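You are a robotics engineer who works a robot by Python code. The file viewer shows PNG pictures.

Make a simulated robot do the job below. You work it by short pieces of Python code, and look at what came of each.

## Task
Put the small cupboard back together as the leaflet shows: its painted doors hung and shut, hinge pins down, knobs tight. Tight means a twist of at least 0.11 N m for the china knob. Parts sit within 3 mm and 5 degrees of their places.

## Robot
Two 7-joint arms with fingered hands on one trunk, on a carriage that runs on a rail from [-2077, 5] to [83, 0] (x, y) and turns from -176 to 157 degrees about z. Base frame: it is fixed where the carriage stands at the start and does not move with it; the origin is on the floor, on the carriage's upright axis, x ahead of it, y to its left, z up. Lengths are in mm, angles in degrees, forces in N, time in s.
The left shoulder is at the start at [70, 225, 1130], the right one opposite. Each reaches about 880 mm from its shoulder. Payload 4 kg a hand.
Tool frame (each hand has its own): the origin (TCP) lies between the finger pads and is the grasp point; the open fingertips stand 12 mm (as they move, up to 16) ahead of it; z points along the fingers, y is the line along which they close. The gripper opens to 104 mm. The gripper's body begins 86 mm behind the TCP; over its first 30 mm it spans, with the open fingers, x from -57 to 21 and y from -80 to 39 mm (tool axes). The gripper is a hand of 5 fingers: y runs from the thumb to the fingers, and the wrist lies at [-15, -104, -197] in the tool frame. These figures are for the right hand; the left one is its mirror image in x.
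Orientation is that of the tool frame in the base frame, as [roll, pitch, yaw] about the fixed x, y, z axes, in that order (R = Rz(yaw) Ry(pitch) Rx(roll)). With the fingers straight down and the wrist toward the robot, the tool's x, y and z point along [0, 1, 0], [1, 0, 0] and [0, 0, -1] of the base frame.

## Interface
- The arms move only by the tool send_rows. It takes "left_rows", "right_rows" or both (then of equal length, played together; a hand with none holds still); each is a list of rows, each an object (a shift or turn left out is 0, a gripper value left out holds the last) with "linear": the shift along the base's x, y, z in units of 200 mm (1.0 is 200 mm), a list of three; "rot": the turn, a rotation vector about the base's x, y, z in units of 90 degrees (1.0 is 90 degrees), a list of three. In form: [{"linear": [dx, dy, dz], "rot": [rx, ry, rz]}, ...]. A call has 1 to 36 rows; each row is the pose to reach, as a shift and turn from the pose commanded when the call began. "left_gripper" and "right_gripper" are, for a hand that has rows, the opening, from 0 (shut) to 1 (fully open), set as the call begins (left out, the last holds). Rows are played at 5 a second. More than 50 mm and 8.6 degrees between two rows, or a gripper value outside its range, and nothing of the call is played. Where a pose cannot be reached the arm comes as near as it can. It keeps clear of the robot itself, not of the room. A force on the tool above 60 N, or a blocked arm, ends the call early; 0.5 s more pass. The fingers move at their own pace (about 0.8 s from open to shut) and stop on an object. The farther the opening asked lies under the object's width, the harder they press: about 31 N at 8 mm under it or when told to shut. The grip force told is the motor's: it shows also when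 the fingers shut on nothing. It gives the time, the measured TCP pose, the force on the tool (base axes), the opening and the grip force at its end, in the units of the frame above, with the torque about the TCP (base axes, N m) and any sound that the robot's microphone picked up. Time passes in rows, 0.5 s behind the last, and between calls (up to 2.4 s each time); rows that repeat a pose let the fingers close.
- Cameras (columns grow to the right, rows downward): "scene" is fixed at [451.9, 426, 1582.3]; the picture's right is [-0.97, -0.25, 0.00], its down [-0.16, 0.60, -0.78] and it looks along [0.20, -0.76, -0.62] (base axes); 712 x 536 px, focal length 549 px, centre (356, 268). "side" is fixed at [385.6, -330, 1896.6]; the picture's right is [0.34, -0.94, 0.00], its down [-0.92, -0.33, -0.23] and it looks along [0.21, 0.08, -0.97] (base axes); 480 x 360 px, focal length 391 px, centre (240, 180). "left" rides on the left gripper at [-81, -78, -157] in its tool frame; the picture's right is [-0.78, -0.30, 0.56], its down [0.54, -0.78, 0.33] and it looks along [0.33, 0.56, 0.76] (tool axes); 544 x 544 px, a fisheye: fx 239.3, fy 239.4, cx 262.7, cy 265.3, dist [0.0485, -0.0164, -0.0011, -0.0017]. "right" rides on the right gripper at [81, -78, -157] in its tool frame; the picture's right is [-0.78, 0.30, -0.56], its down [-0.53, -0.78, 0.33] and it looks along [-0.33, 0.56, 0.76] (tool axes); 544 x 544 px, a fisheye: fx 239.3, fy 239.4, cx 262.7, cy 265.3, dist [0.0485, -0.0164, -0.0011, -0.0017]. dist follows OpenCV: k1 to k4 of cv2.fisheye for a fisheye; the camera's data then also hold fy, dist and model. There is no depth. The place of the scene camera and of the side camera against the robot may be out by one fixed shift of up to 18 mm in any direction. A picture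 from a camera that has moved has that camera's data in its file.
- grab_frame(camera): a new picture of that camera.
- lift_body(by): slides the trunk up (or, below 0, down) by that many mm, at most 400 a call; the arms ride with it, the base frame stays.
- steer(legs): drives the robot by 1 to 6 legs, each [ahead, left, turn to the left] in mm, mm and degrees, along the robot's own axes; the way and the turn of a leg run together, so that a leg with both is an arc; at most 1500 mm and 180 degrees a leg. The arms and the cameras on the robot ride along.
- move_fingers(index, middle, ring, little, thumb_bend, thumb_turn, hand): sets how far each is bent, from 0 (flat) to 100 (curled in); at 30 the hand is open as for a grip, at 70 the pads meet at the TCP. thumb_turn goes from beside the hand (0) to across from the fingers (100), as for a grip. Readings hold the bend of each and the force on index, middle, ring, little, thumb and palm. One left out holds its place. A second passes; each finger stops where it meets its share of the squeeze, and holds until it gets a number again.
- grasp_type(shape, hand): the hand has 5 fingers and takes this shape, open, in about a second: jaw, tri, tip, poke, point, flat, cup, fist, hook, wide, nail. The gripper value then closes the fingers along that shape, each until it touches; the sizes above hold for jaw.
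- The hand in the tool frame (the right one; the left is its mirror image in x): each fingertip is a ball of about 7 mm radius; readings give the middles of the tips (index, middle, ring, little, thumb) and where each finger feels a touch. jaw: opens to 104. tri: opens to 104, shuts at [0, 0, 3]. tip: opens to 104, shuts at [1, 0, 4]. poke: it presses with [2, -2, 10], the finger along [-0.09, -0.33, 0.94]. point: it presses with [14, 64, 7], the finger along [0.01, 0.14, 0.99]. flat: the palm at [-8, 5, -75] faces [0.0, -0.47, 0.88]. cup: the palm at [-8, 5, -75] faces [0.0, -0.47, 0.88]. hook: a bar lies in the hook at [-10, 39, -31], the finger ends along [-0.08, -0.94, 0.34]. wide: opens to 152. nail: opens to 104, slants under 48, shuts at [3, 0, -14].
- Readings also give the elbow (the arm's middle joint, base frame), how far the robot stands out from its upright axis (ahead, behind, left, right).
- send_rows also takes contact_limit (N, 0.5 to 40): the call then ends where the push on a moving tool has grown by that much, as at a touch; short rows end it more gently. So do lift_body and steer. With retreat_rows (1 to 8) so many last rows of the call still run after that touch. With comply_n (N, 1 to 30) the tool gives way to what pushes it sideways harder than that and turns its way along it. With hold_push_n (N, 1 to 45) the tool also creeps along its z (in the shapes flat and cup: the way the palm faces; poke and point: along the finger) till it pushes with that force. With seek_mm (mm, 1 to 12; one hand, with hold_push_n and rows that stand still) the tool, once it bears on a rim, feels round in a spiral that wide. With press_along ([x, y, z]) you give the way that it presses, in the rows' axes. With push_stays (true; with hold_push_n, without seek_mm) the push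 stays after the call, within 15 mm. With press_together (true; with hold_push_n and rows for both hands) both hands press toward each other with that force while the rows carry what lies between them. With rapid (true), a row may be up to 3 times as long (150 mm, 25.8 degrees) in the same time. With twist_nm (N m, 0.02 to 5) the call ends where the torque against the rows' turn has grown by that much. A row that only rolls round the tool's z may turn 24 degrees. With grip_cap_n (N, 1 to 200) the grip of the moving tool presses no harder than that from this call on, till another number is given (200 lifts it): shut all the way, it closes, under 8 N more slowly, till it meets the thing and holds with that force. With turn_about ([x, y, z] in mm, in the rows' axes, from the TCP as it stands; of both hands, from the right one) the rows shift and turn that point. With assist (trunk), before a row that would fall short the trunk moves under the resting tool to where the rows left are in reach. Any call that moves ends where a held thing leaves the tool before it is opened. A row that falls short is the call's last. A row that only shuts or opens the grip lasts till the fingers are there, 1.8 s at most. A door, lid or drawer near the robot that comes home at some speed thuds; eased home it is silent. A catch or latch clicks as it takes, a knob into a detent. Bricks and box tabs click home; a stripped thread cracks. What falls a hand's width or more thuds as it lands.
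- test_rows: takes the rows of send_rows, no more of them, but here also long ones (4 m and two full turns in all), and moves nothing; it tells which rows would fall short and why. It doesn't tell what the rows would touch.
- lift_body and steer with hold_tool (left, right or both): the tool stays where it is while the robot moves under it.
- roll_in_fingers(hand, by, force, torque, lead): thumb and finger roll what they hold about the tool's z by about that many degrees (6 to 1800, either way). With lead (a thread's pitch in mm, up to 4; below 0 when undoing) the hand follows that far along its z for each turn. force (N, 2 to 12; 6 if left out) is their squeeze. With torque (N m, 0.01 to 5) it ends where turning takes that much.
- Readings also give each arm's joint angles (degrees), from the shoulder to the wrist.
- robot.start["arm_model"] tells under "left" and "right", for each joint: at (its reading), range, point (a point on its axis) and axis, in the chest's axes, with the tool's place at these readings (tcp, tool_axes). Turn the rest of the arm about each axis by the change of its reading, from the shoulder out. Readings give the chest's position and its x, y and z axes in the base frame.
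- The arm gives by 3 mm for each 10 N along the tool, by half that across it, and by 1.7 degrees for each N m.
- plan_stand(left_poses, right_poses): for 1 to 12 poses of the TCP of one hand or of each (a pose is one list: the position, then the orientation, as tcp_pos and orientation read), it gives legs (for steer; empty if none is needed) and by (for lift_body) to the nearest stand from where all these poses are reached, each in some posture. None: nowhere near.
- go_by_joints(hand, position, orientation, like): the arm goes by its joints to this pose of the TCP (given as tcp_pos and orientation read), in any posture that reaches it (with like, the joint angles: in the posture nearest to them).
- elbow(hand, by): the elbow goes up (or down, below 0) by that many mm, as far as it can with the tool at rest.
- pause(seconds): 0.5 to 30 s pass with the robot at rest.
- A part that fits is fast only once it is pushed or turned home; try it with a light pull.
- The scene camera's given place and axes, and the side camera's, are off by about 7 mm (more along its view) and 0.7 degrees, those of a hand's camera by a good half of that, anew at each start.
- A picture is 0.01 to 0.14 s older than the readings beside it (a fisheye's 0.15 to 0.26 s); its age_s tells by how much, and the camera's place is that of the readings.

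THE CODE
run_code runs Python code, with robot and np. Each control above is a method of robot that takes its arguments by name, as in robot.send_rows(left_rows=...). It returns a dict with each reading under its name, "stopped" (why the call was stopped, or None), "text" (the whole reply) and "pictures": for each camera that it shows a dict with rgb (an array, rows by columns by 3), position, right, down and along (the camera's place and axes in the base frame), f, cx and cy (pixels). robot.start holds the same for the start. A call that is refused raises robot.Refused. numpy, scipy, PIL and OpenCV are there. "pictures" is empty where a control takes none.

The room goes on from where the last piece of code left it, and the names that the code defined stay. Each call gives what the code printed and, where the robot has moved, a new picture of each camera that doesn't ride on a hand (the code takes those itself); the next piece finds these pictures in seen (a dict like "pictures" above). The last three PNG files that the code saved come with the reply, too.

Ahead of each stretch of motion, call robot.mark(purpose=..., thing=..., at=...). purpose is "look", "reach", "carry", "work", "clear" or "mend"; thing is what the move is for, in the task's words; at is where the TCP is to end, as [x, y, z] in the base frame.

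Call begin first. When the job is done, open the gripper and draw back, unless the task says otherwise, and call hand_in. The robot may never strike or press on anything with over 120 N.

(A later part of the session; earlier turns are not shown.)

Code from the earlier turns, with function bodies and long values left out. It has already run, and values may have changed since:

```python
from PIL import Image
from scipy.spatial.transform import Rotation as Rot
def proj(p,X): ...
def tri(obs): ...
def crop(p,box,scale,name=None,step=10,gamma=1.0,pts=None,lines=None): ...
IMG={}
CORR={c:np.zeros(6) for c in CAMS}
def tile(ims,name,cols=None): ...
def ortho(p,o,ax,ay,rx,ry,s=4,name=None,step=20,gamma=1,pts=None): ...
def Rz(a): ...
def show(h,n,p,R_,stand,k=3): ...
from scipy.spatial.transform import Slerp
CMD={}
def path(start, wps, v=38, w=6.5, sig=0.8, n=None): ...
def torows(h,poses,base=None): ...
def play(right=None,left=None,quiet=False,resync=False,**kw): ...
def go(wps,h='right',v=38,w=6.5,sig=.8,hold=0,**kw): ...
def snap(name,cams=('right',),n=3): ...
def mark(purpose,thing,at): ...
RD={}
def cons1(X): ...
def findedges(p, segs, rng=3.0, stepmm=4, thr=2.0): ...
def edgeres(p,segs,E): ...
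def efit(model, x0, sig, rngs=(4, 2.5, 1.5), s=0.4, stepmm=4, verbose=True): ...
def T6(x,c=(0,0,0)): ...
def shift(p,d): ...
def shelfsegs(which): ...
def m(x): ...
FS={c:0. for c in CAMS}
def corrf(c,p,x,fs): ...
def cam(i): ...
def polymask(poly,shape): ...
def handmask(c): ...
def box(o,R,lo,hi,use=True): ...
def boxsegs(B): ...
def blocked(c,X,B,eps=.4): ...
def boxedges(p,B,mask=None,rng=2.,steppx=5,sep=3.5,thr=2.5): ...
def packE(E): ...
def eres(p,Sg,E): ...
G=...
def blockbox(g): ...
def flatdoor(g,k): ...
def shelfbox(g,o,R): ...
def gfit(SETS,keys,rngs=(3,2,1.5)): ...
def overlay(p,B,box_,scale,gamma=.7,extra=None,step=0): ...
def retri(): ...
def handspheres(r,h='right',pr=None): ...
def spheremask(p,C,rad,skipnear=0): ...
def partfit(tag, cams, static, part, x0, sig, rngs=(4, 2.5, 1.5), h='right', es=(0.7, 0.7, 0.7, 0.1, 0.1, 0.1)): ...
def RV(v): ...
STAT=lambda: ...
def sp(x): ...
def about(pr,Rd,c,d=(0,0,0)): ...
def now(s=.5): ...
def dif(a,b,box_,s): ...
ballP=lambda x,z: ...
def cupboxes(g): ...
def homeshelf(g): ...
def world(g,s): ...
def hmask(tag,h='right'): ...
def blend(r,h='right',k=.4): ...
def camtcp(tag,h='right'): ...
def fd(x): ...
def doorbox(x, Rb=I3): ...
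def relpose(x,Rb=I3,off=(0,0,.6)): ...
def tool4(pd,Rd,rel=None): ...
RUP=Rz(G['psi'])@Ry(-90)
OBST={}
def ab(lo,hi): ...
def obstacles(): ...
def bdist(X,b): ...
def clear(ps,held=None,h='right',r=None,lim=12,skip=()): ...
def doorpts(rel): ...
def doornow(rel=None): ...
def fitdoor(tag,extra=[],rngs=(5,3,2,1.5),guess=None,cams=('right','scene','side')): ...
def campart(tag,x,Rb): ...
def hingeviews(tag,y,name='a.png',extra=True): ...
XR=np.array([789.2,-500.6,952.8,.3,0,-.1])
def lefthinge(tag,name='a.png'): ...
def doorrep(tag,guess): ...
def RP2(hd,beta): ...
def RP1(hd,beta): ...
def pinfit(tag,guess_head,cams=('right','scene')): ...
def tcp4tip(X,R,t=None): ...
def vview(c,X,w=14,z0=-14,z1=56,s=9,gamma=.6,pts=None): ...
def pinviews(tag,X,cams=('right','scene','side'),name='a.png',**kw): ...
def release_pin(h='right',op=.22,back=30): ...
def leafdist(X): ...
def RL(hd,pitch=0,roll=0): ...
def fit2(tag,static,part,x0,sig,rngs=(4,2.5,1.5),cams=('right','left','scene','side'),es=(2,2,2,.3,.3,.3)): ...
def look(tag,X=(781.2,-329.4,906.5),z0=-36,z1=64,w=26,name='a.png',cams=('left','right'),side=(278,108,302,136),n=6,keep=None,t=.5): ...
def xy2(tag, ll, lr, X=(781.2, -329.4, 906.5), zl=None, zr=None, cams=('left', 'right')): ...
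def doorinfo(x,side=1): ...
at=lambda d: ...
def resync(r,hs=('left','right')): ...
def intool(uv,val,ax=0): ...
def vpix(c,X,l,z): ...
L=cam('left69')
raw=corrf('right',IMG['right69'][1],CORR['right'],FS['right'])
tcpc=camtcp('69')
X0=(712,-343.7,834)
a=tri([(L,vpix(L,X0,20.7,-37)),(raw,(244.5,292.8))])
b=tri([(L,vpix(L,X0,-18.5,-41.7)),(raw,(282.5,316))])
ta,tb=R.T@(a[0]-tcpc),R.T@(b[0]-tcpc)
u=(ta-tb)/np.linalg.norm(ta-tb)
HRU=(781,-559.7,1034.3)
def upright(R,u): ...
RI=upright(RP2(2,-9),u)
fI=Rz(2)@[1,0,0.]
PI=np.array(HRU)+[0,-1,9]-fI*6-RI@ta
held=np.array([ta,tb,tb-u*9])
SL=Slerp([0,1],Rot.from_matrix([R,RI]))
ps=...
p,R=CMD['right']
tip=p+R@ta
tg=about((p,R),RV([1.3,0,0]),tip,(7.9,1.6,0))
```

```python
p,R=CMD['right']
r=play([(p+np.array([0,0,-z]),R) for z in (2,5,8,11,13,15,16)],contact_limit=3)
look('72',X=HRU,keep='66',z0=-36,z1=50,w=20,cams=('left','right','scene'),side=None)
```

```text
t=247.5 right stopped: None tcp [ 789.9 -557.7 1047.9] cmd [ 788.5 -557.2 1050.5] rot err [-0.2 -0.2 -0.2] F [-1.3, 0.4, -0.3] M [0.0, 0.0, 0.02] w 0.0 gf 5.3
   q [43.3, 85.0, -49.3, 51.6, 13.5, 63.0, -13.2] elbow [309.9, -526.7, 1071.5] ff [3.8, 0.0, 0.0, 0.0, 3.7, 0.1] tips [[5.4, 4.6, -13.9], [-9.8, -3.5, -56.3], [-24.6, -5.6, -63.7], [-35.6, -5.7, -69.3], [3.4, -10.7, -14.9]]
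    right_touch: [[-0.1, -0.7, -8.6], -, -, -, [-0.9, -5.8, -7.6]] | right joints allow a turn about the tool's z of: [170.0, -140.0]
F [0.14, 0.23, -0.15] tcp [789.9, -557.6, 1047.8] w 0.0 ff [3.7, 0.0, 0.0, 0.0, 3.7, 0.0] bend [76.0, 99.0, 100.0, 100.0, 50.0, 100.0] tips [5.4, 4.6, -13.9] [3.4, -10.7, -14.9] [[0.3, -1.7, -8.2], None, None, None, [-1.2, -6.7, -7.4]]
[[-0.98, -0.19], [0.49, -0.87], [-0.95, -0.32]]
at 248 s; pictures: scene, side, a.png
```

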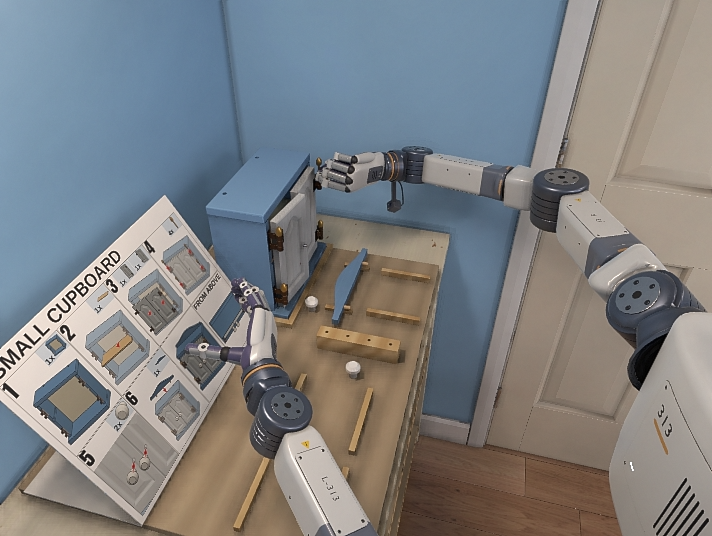

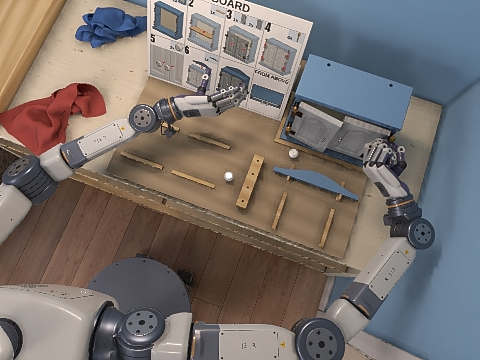

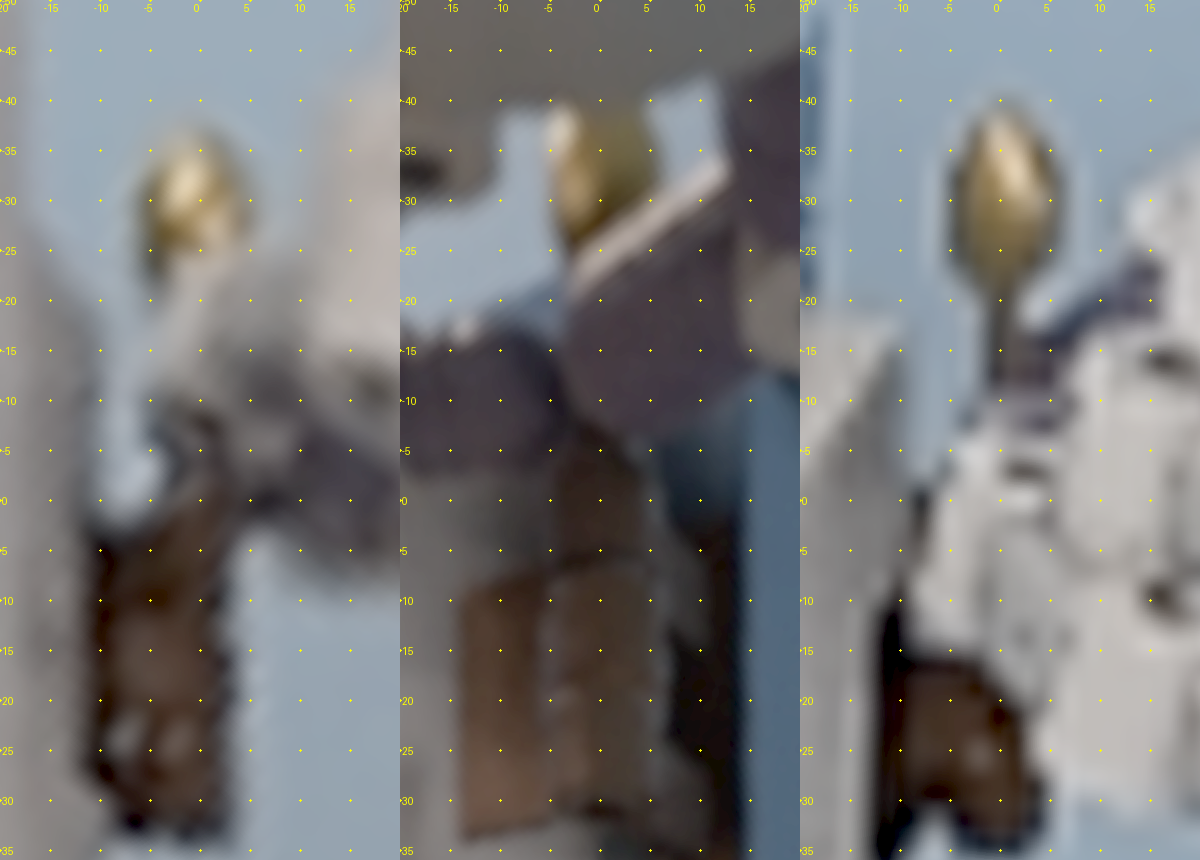

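```python
p,R=CMD['right']
mark('clear','hinge pin',p-fI*14)
r=play([(p,R),(p,R),(p-fI*3,R),(p-fI*9,R),(p-fI*14,R)],right_gripper=.17)
look('73',X=HRU,keep='66',z0=-36,z1=50,w=20,cams=('left','right','scene'),side=None)
```

```text
t=250.0 right stopped: None tcp [ 773.7 -558.3 1049.3] cmd [ 774.5 -557.7 1050.5] rot err [-0.2 -0.2 -0.2] F [-0.3, 0.4, 0.0] M [0.01, 0.02, -0.01] w 17.8 gf 0.1
   q [39.7, 88.6, -50.7, 55.6, 19.7, 62.6, -16.5] elbow [291.0, -531.8, 1082.5] ff [0.1, 0.1, 0.1, 0.0, 0.0, 0.0] tips [[3.2, 16.0, -14.1], [-7.9, -4.0, -47.3], [-24.5, -7.0, -54.7], [-35.2, -7.8, -62.0], [3.7, -17.5, -15.3]]
    right joints allow a turn about the tool's z of: [170.0, -120.0]
F [-0.3, 0.06, 0.25] tcp [773.9, -558.3, 1049.1] w 17.8 ff [0.0, 0.0, 0.0, 0.0, 0.1, 0.0] bend [73.0, 93.0, 95.0, 96.0, 50.0, 100.0] tips [3.2, 16.0, -14.1] [3.7, -17.5, -15.3] None
[[-0.98, -0.19], [0.46, -0.89], [-0.95, -0.32]]
at 251 s; pictures: scene, side, a.png
```

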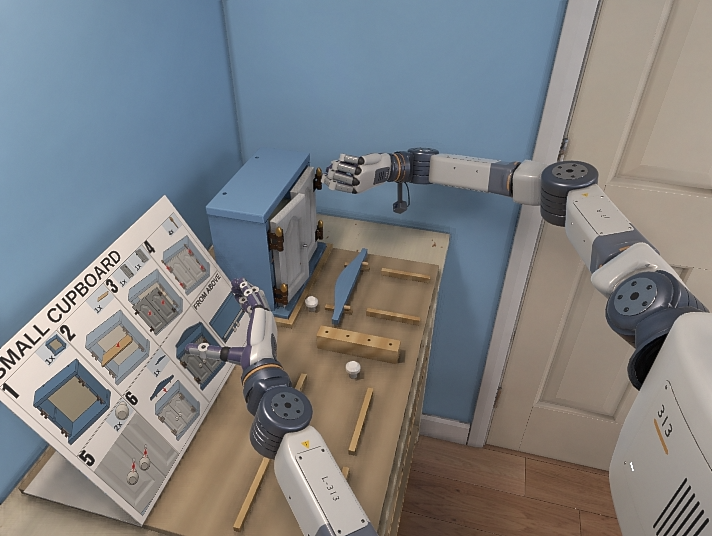

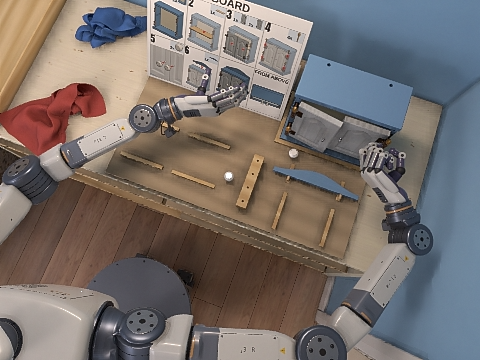

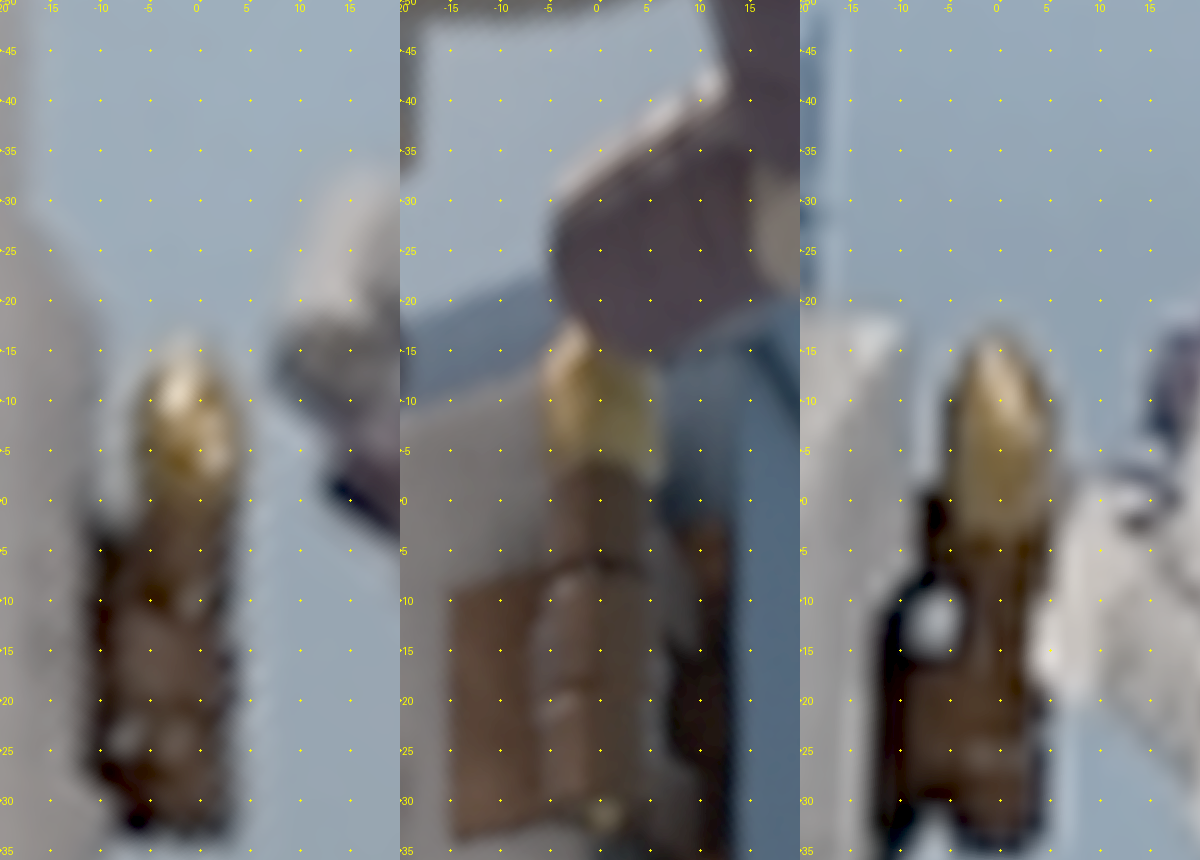

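```python
o=np.array([829,115.5,833.]); ax=np.array([0,-1,0.]); up=np.array([975-829,0,1099-833.]); up/=np.linalg.norm(up)
ortho(cam('left43'),o,ax,-up,(130,425),(-160,0),6,'a.png',step=0,gamma=.7)
ortho(cam('scene42'),o,ax,-up,(0,425),(-305,0),4,'b.png',step=0,gamma=.9)
```

```text
at 251 s; pictures: a.png, b.png
```

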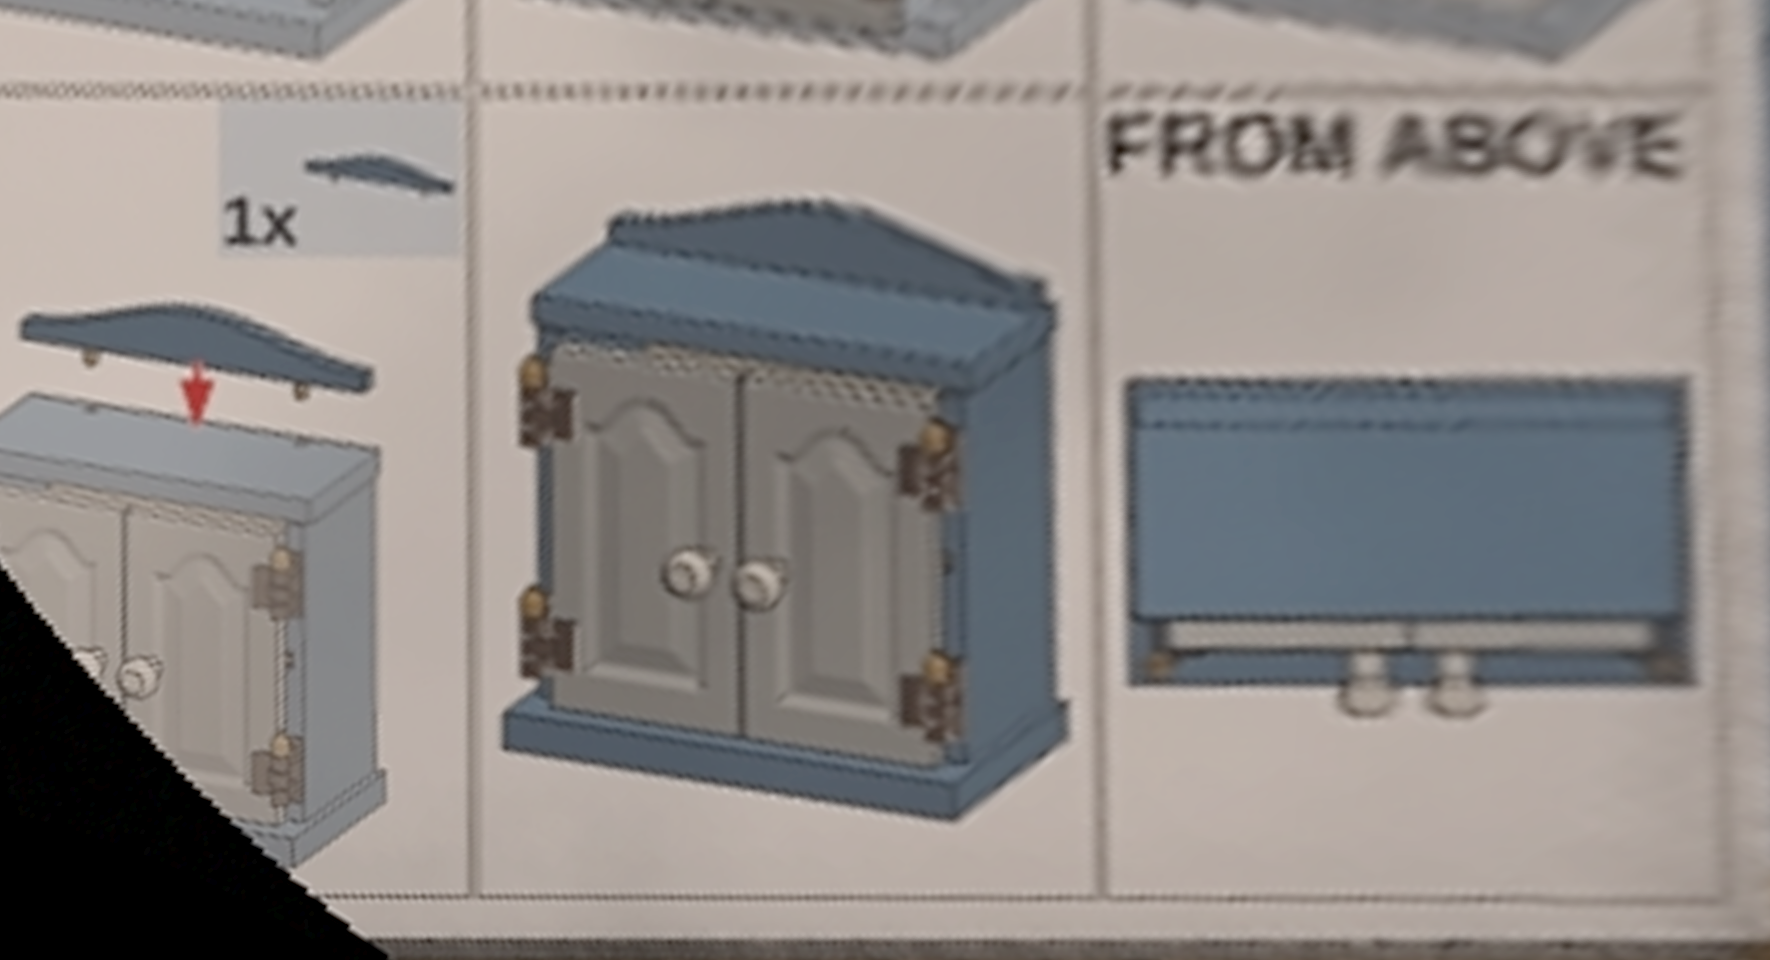

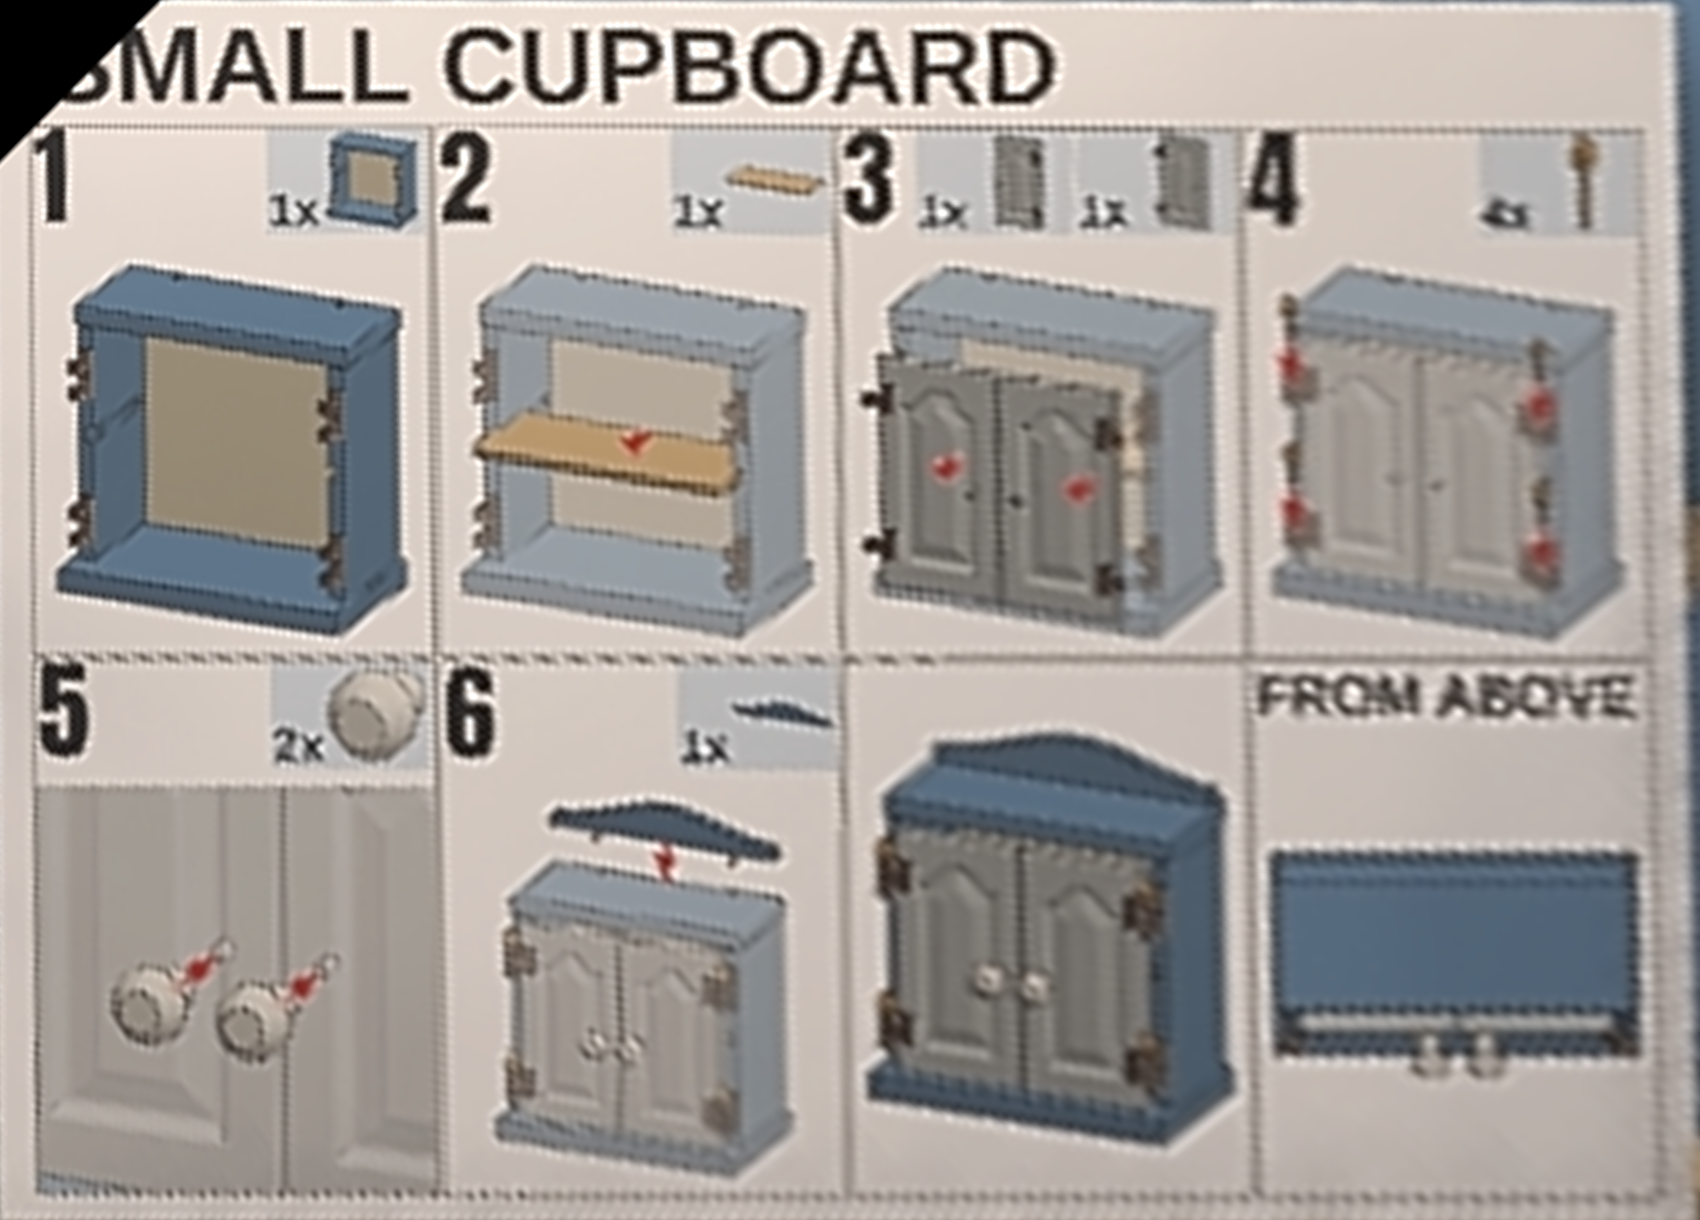

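```python
for k in ('fallen',): OBST.pop(k,None)
OBST['hru']=ab((776,-565,1000),(803,-554.5,1053))
p,R=CMD['right']; RQ=RP1(0,0)@Rz(150); RQ=RP2(-3,0)
a0=np.array([768,-412,1015.]); a1=np.array([786,-412,1015.])
ps=path(CMD['right'],[(p+[-22,10,-2],R,16),(a0+[-14,-25,4],RQ,36),(a0,RQ,16),(a1,RQ,7)],sig=.7)
clear(ps,r=RD['73'],lim=12); print(robot.test_rows(right_rows=torows('right',ps))['text'][:200])
mark('work','left door',a1+[16,0,0])
r=play(ps)
r=play([(a1+[d,0,0],RQ) for d in (4,8,11,14,17,20)],contact_limit=3)
look('74',X=(789,-445,948),keep='66',z0=-40,z1=110,w=36,cams=('left','scene'),side=None,name='c.png')
snap('74',('right',),n=6)
crop(cam('side74'),(275,80,410,175),10,'a.png',gamma=.65)
Image.fromarray(cam('right74')['rgb']).resize((1088,1088),Image.BICUBIC).save('b.png')
```

```text
11 rows; near: {('hand', 'ldoor'): (-4.0, 10, 83)}
every row is in reach
right fingertips at the last pose, as now bent (base frame): [[773.0, -396.0, 1010.0], [739.0, -414.0, 1021.0], [731.0, -417.0, 1038.0], [723.0, -417.0, 1049.0], [770.0, -429.0, 
t=253.1 right stopped: None tcp [ 786.7 -412.9 1011.8] cmd [ 786. -412. 1015.] rot err [ 0.1 -0.2  0.2] F [0.1, -0.4, -1.0] M [-0.03, 0.01, -0.02] w 17.8 gf 0.1
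   q [37.2, 94.0, -52.1, 90.5, 32.5, 28.8, -32.6] elbow [277.8, -537.0, 1103.6] ff [0.0, 0.0, 0.1, 0.1, 0.0, 0.1] tips [[3.2, 16.0, -14.1], [-7.9, -4.0, -47.3], [-24.5, -7.0, -54.7], [-35.2, -7.8, -62.0], [3.7, -17.5, -15.3]]
    right joints allow a turn about the tool's z of: [180.0, -90.0]
t=254.7 right stopped: stopped in row 5 (right hand): the force on the tool changed by as much as was asked; the commanded pose now lies on the row's line, as far along as the tool got tcp [ 796.3 -411.6 1013.3] cmd [ 796.3 -411.6 1013.3] rot err [0. 0. 0.] F [-2.7, -0.5, -0.4] M [0.01, 0.02, 0.05] w 17.8 gf 0.0
   q [37.2, 91.8, -50.1, 88.3, 27.2, 28.3, -28.2] elbow [284.5, -535.2, 1098.1] ff [2.9, 0.1, 0.0, 0.1, 0.1, 0.0] tips [[3.2, 16.0, -14.1], [-7.9, -4.0, -47.3], [-24.5, -7.0, -54.7], [-35.2, -7.8, -62.0], [3.7, -17.5, -15.3]]
    right_touch: [[6.5, 19.2, -6.9], -, -, -, -] | right joints allow a turn about the tool's z of: [360.0, -20.0] | stopped in row 5 (right hand): the force on the tool changed by as much as was asked; the commanded pose now lies on the row's line, as far along as the tool got
F [-2.7, -1.01, -0.33] tcp [796.0, -411.6, 1013.2] w 17.6 ff [3.5, 0.0, 0.0, 0.0, 0.0, 0.0] bend [73.0, 93.0, 95.0, 96.0, 50.0, 100.0] tips [3.2, 16.0, -14.1] [3.7, -17.5, -15.3] [[5.0, 20.2, -6.9], None, None, None, None]
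[[-0.96, -0.26], [-0.93, -0.36]]
at 255 s; pictures: scene, side, c.png, a.png, b.png
```

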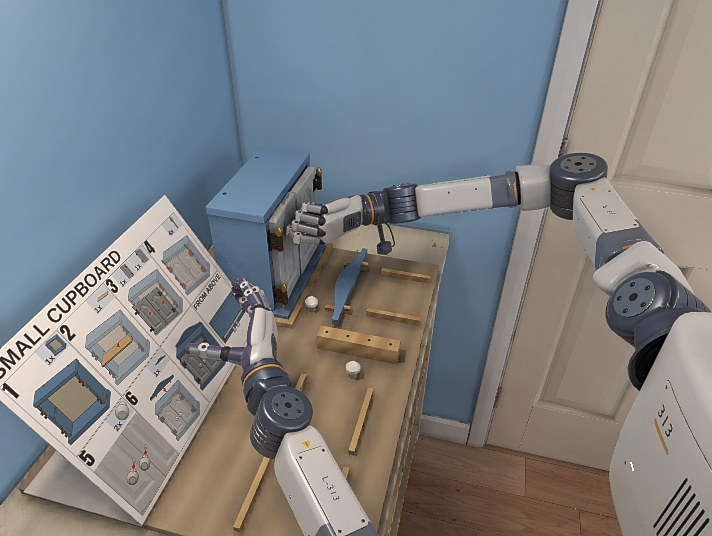

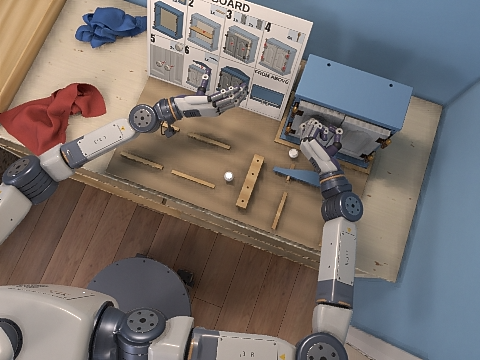

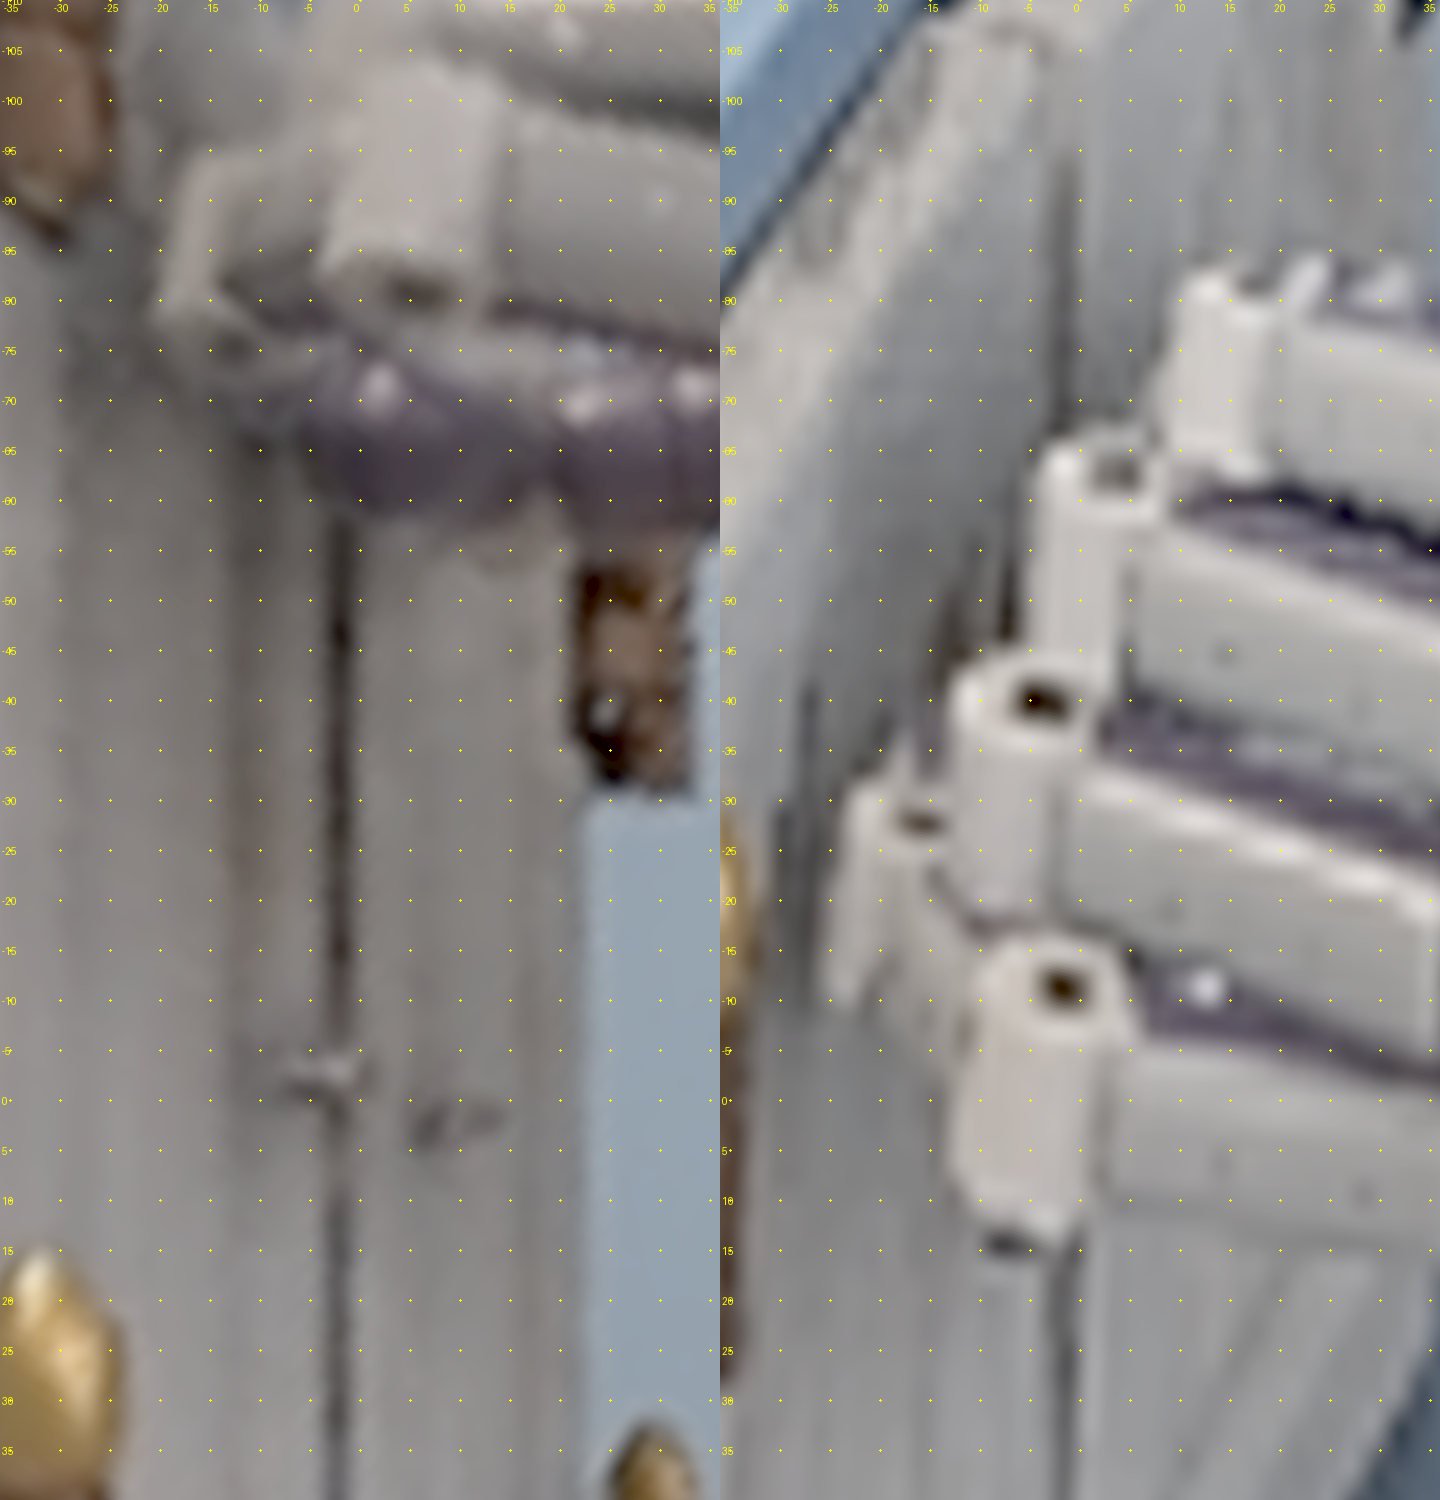

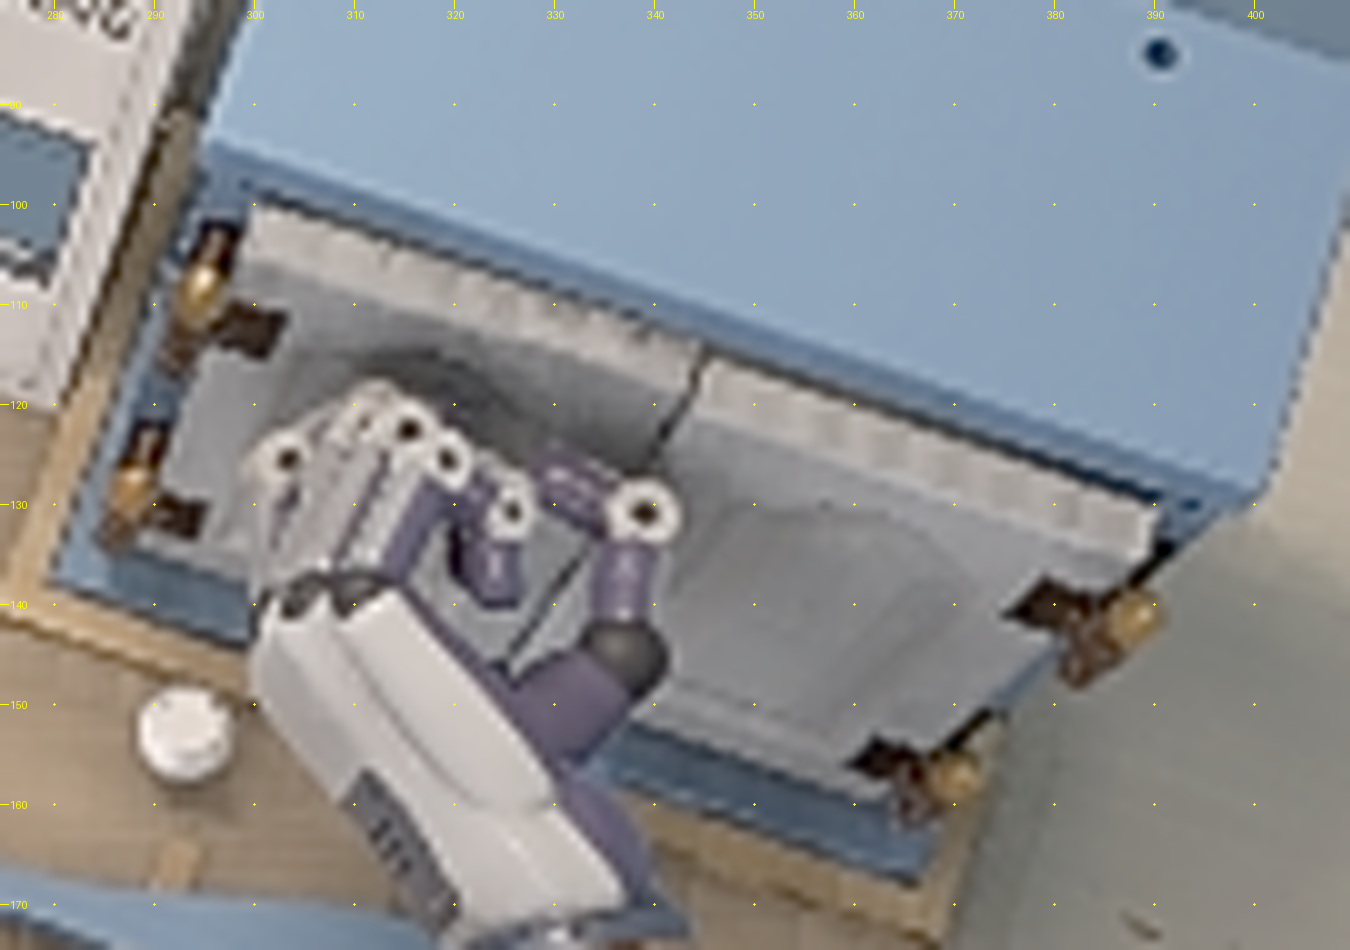

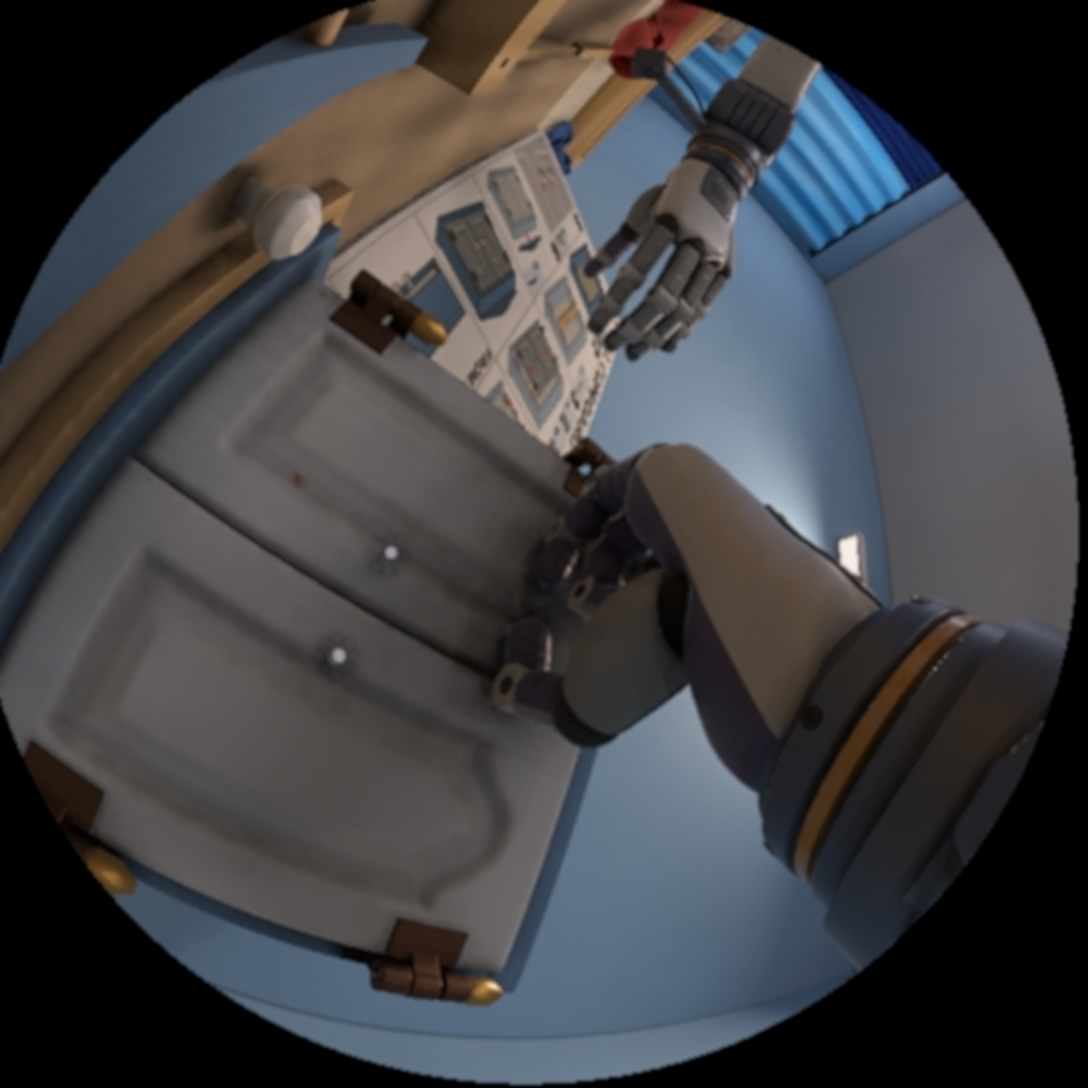

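```python
snap('74',('right','left','scene','side'),n=10)
two=lambda x:doorbox(x[:6],RUP)+doorbox(x[6:],RUP)
XD=fit2('74',STAT()+homeshelf(G),two,np.r_[789.5,-389.5,954,0,0,0,XR],[2,2,2,1,1,2]*2,rngs=(4,2.5,1.5))
XL8,XR8=XD[:6],XD[6:]; doorinfo(XL8); doorinfo(XR8,-1)
c=cam('right74')
tile([ortho(c,(779.5,0,0),(0,-1,0),(0,0,-1),(410,480),(-968,-928),13,step=5,gamma=.6),ortho(cam('left74'),(0,-424.5,0),(1,0,0),(0,0,-1),(765,800),(-968,-928),13,step=5,gamma=.6),],'a.png',cols=2)
tile([ortho(cam(t),(0,y,0),(1,0,0),(0,0,-1),(765,800),(-968,-928),13,step=5,gamma=.6) for t,y in (('left74',-465.4),('scene73',-465.4),('left73',-465.4))],'b.png')
o=[vview(cam(t),(740.5,-367.2,834),w=22,z0=-6,z1=38,s=14,gamma=.6) for t in ('left74','right74','right51')]; tile([a for a,b in o],'c.png'); print([b for a,b in o])
```

```text
right74 part 152 mad 0.16 static 285 mad 0.11
  left74 part 33 mad 0.27 static 147 mad 0.23
  scene74 part 45 mad 0.59 static 206 mad 0.30
  side74 part 36 mad 0.13 static 73 mad 0.10
  x [ 789.22 -391.23  956.73   -0.34   -0.03    1.8   792.11 -501.5   953.3    -0.4    -2.26    0.24] sd [0.21 0.31 0.22 0.21 0.12 0.22 0.17 0.17 0.2  0.16 0.19 0.24] cam [-2.06 -1.43 -0.49  0.05 -0.17  0.02  1.38 -2.93  1.56  0.3  -0.33 -0.26]
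knuckle [ 779.72 -331.1  1020.36]
knuckle [ 779.8  -331.87  892.37]
bottom hinge [ 787.69 -337.65  856.4 ] bottom free [ 790.88 -446.    857.05] top free [ 790.76 -444.81 1057.05] n [-1.   -0.03 -0.  ]
knuckle [ 782.03 -561.08 1017.36]
knuckle [ 787.07 -561.95  889.46]
bottom hinge [ 796.17 -556.38  853.76] bottom free [ 795.94 -447.99  853.  ] top free [ 788.06 -446.61 1052.84] n [-1.   -0.   -0.04]
[array([-0.98, -0.19,  0.  ]), array([ 0.74, -0.68,  0.  ]), array([-0.28, -0.96,  0.  ])]
at 255 s; pictures: a.png, b.png, c.png
```

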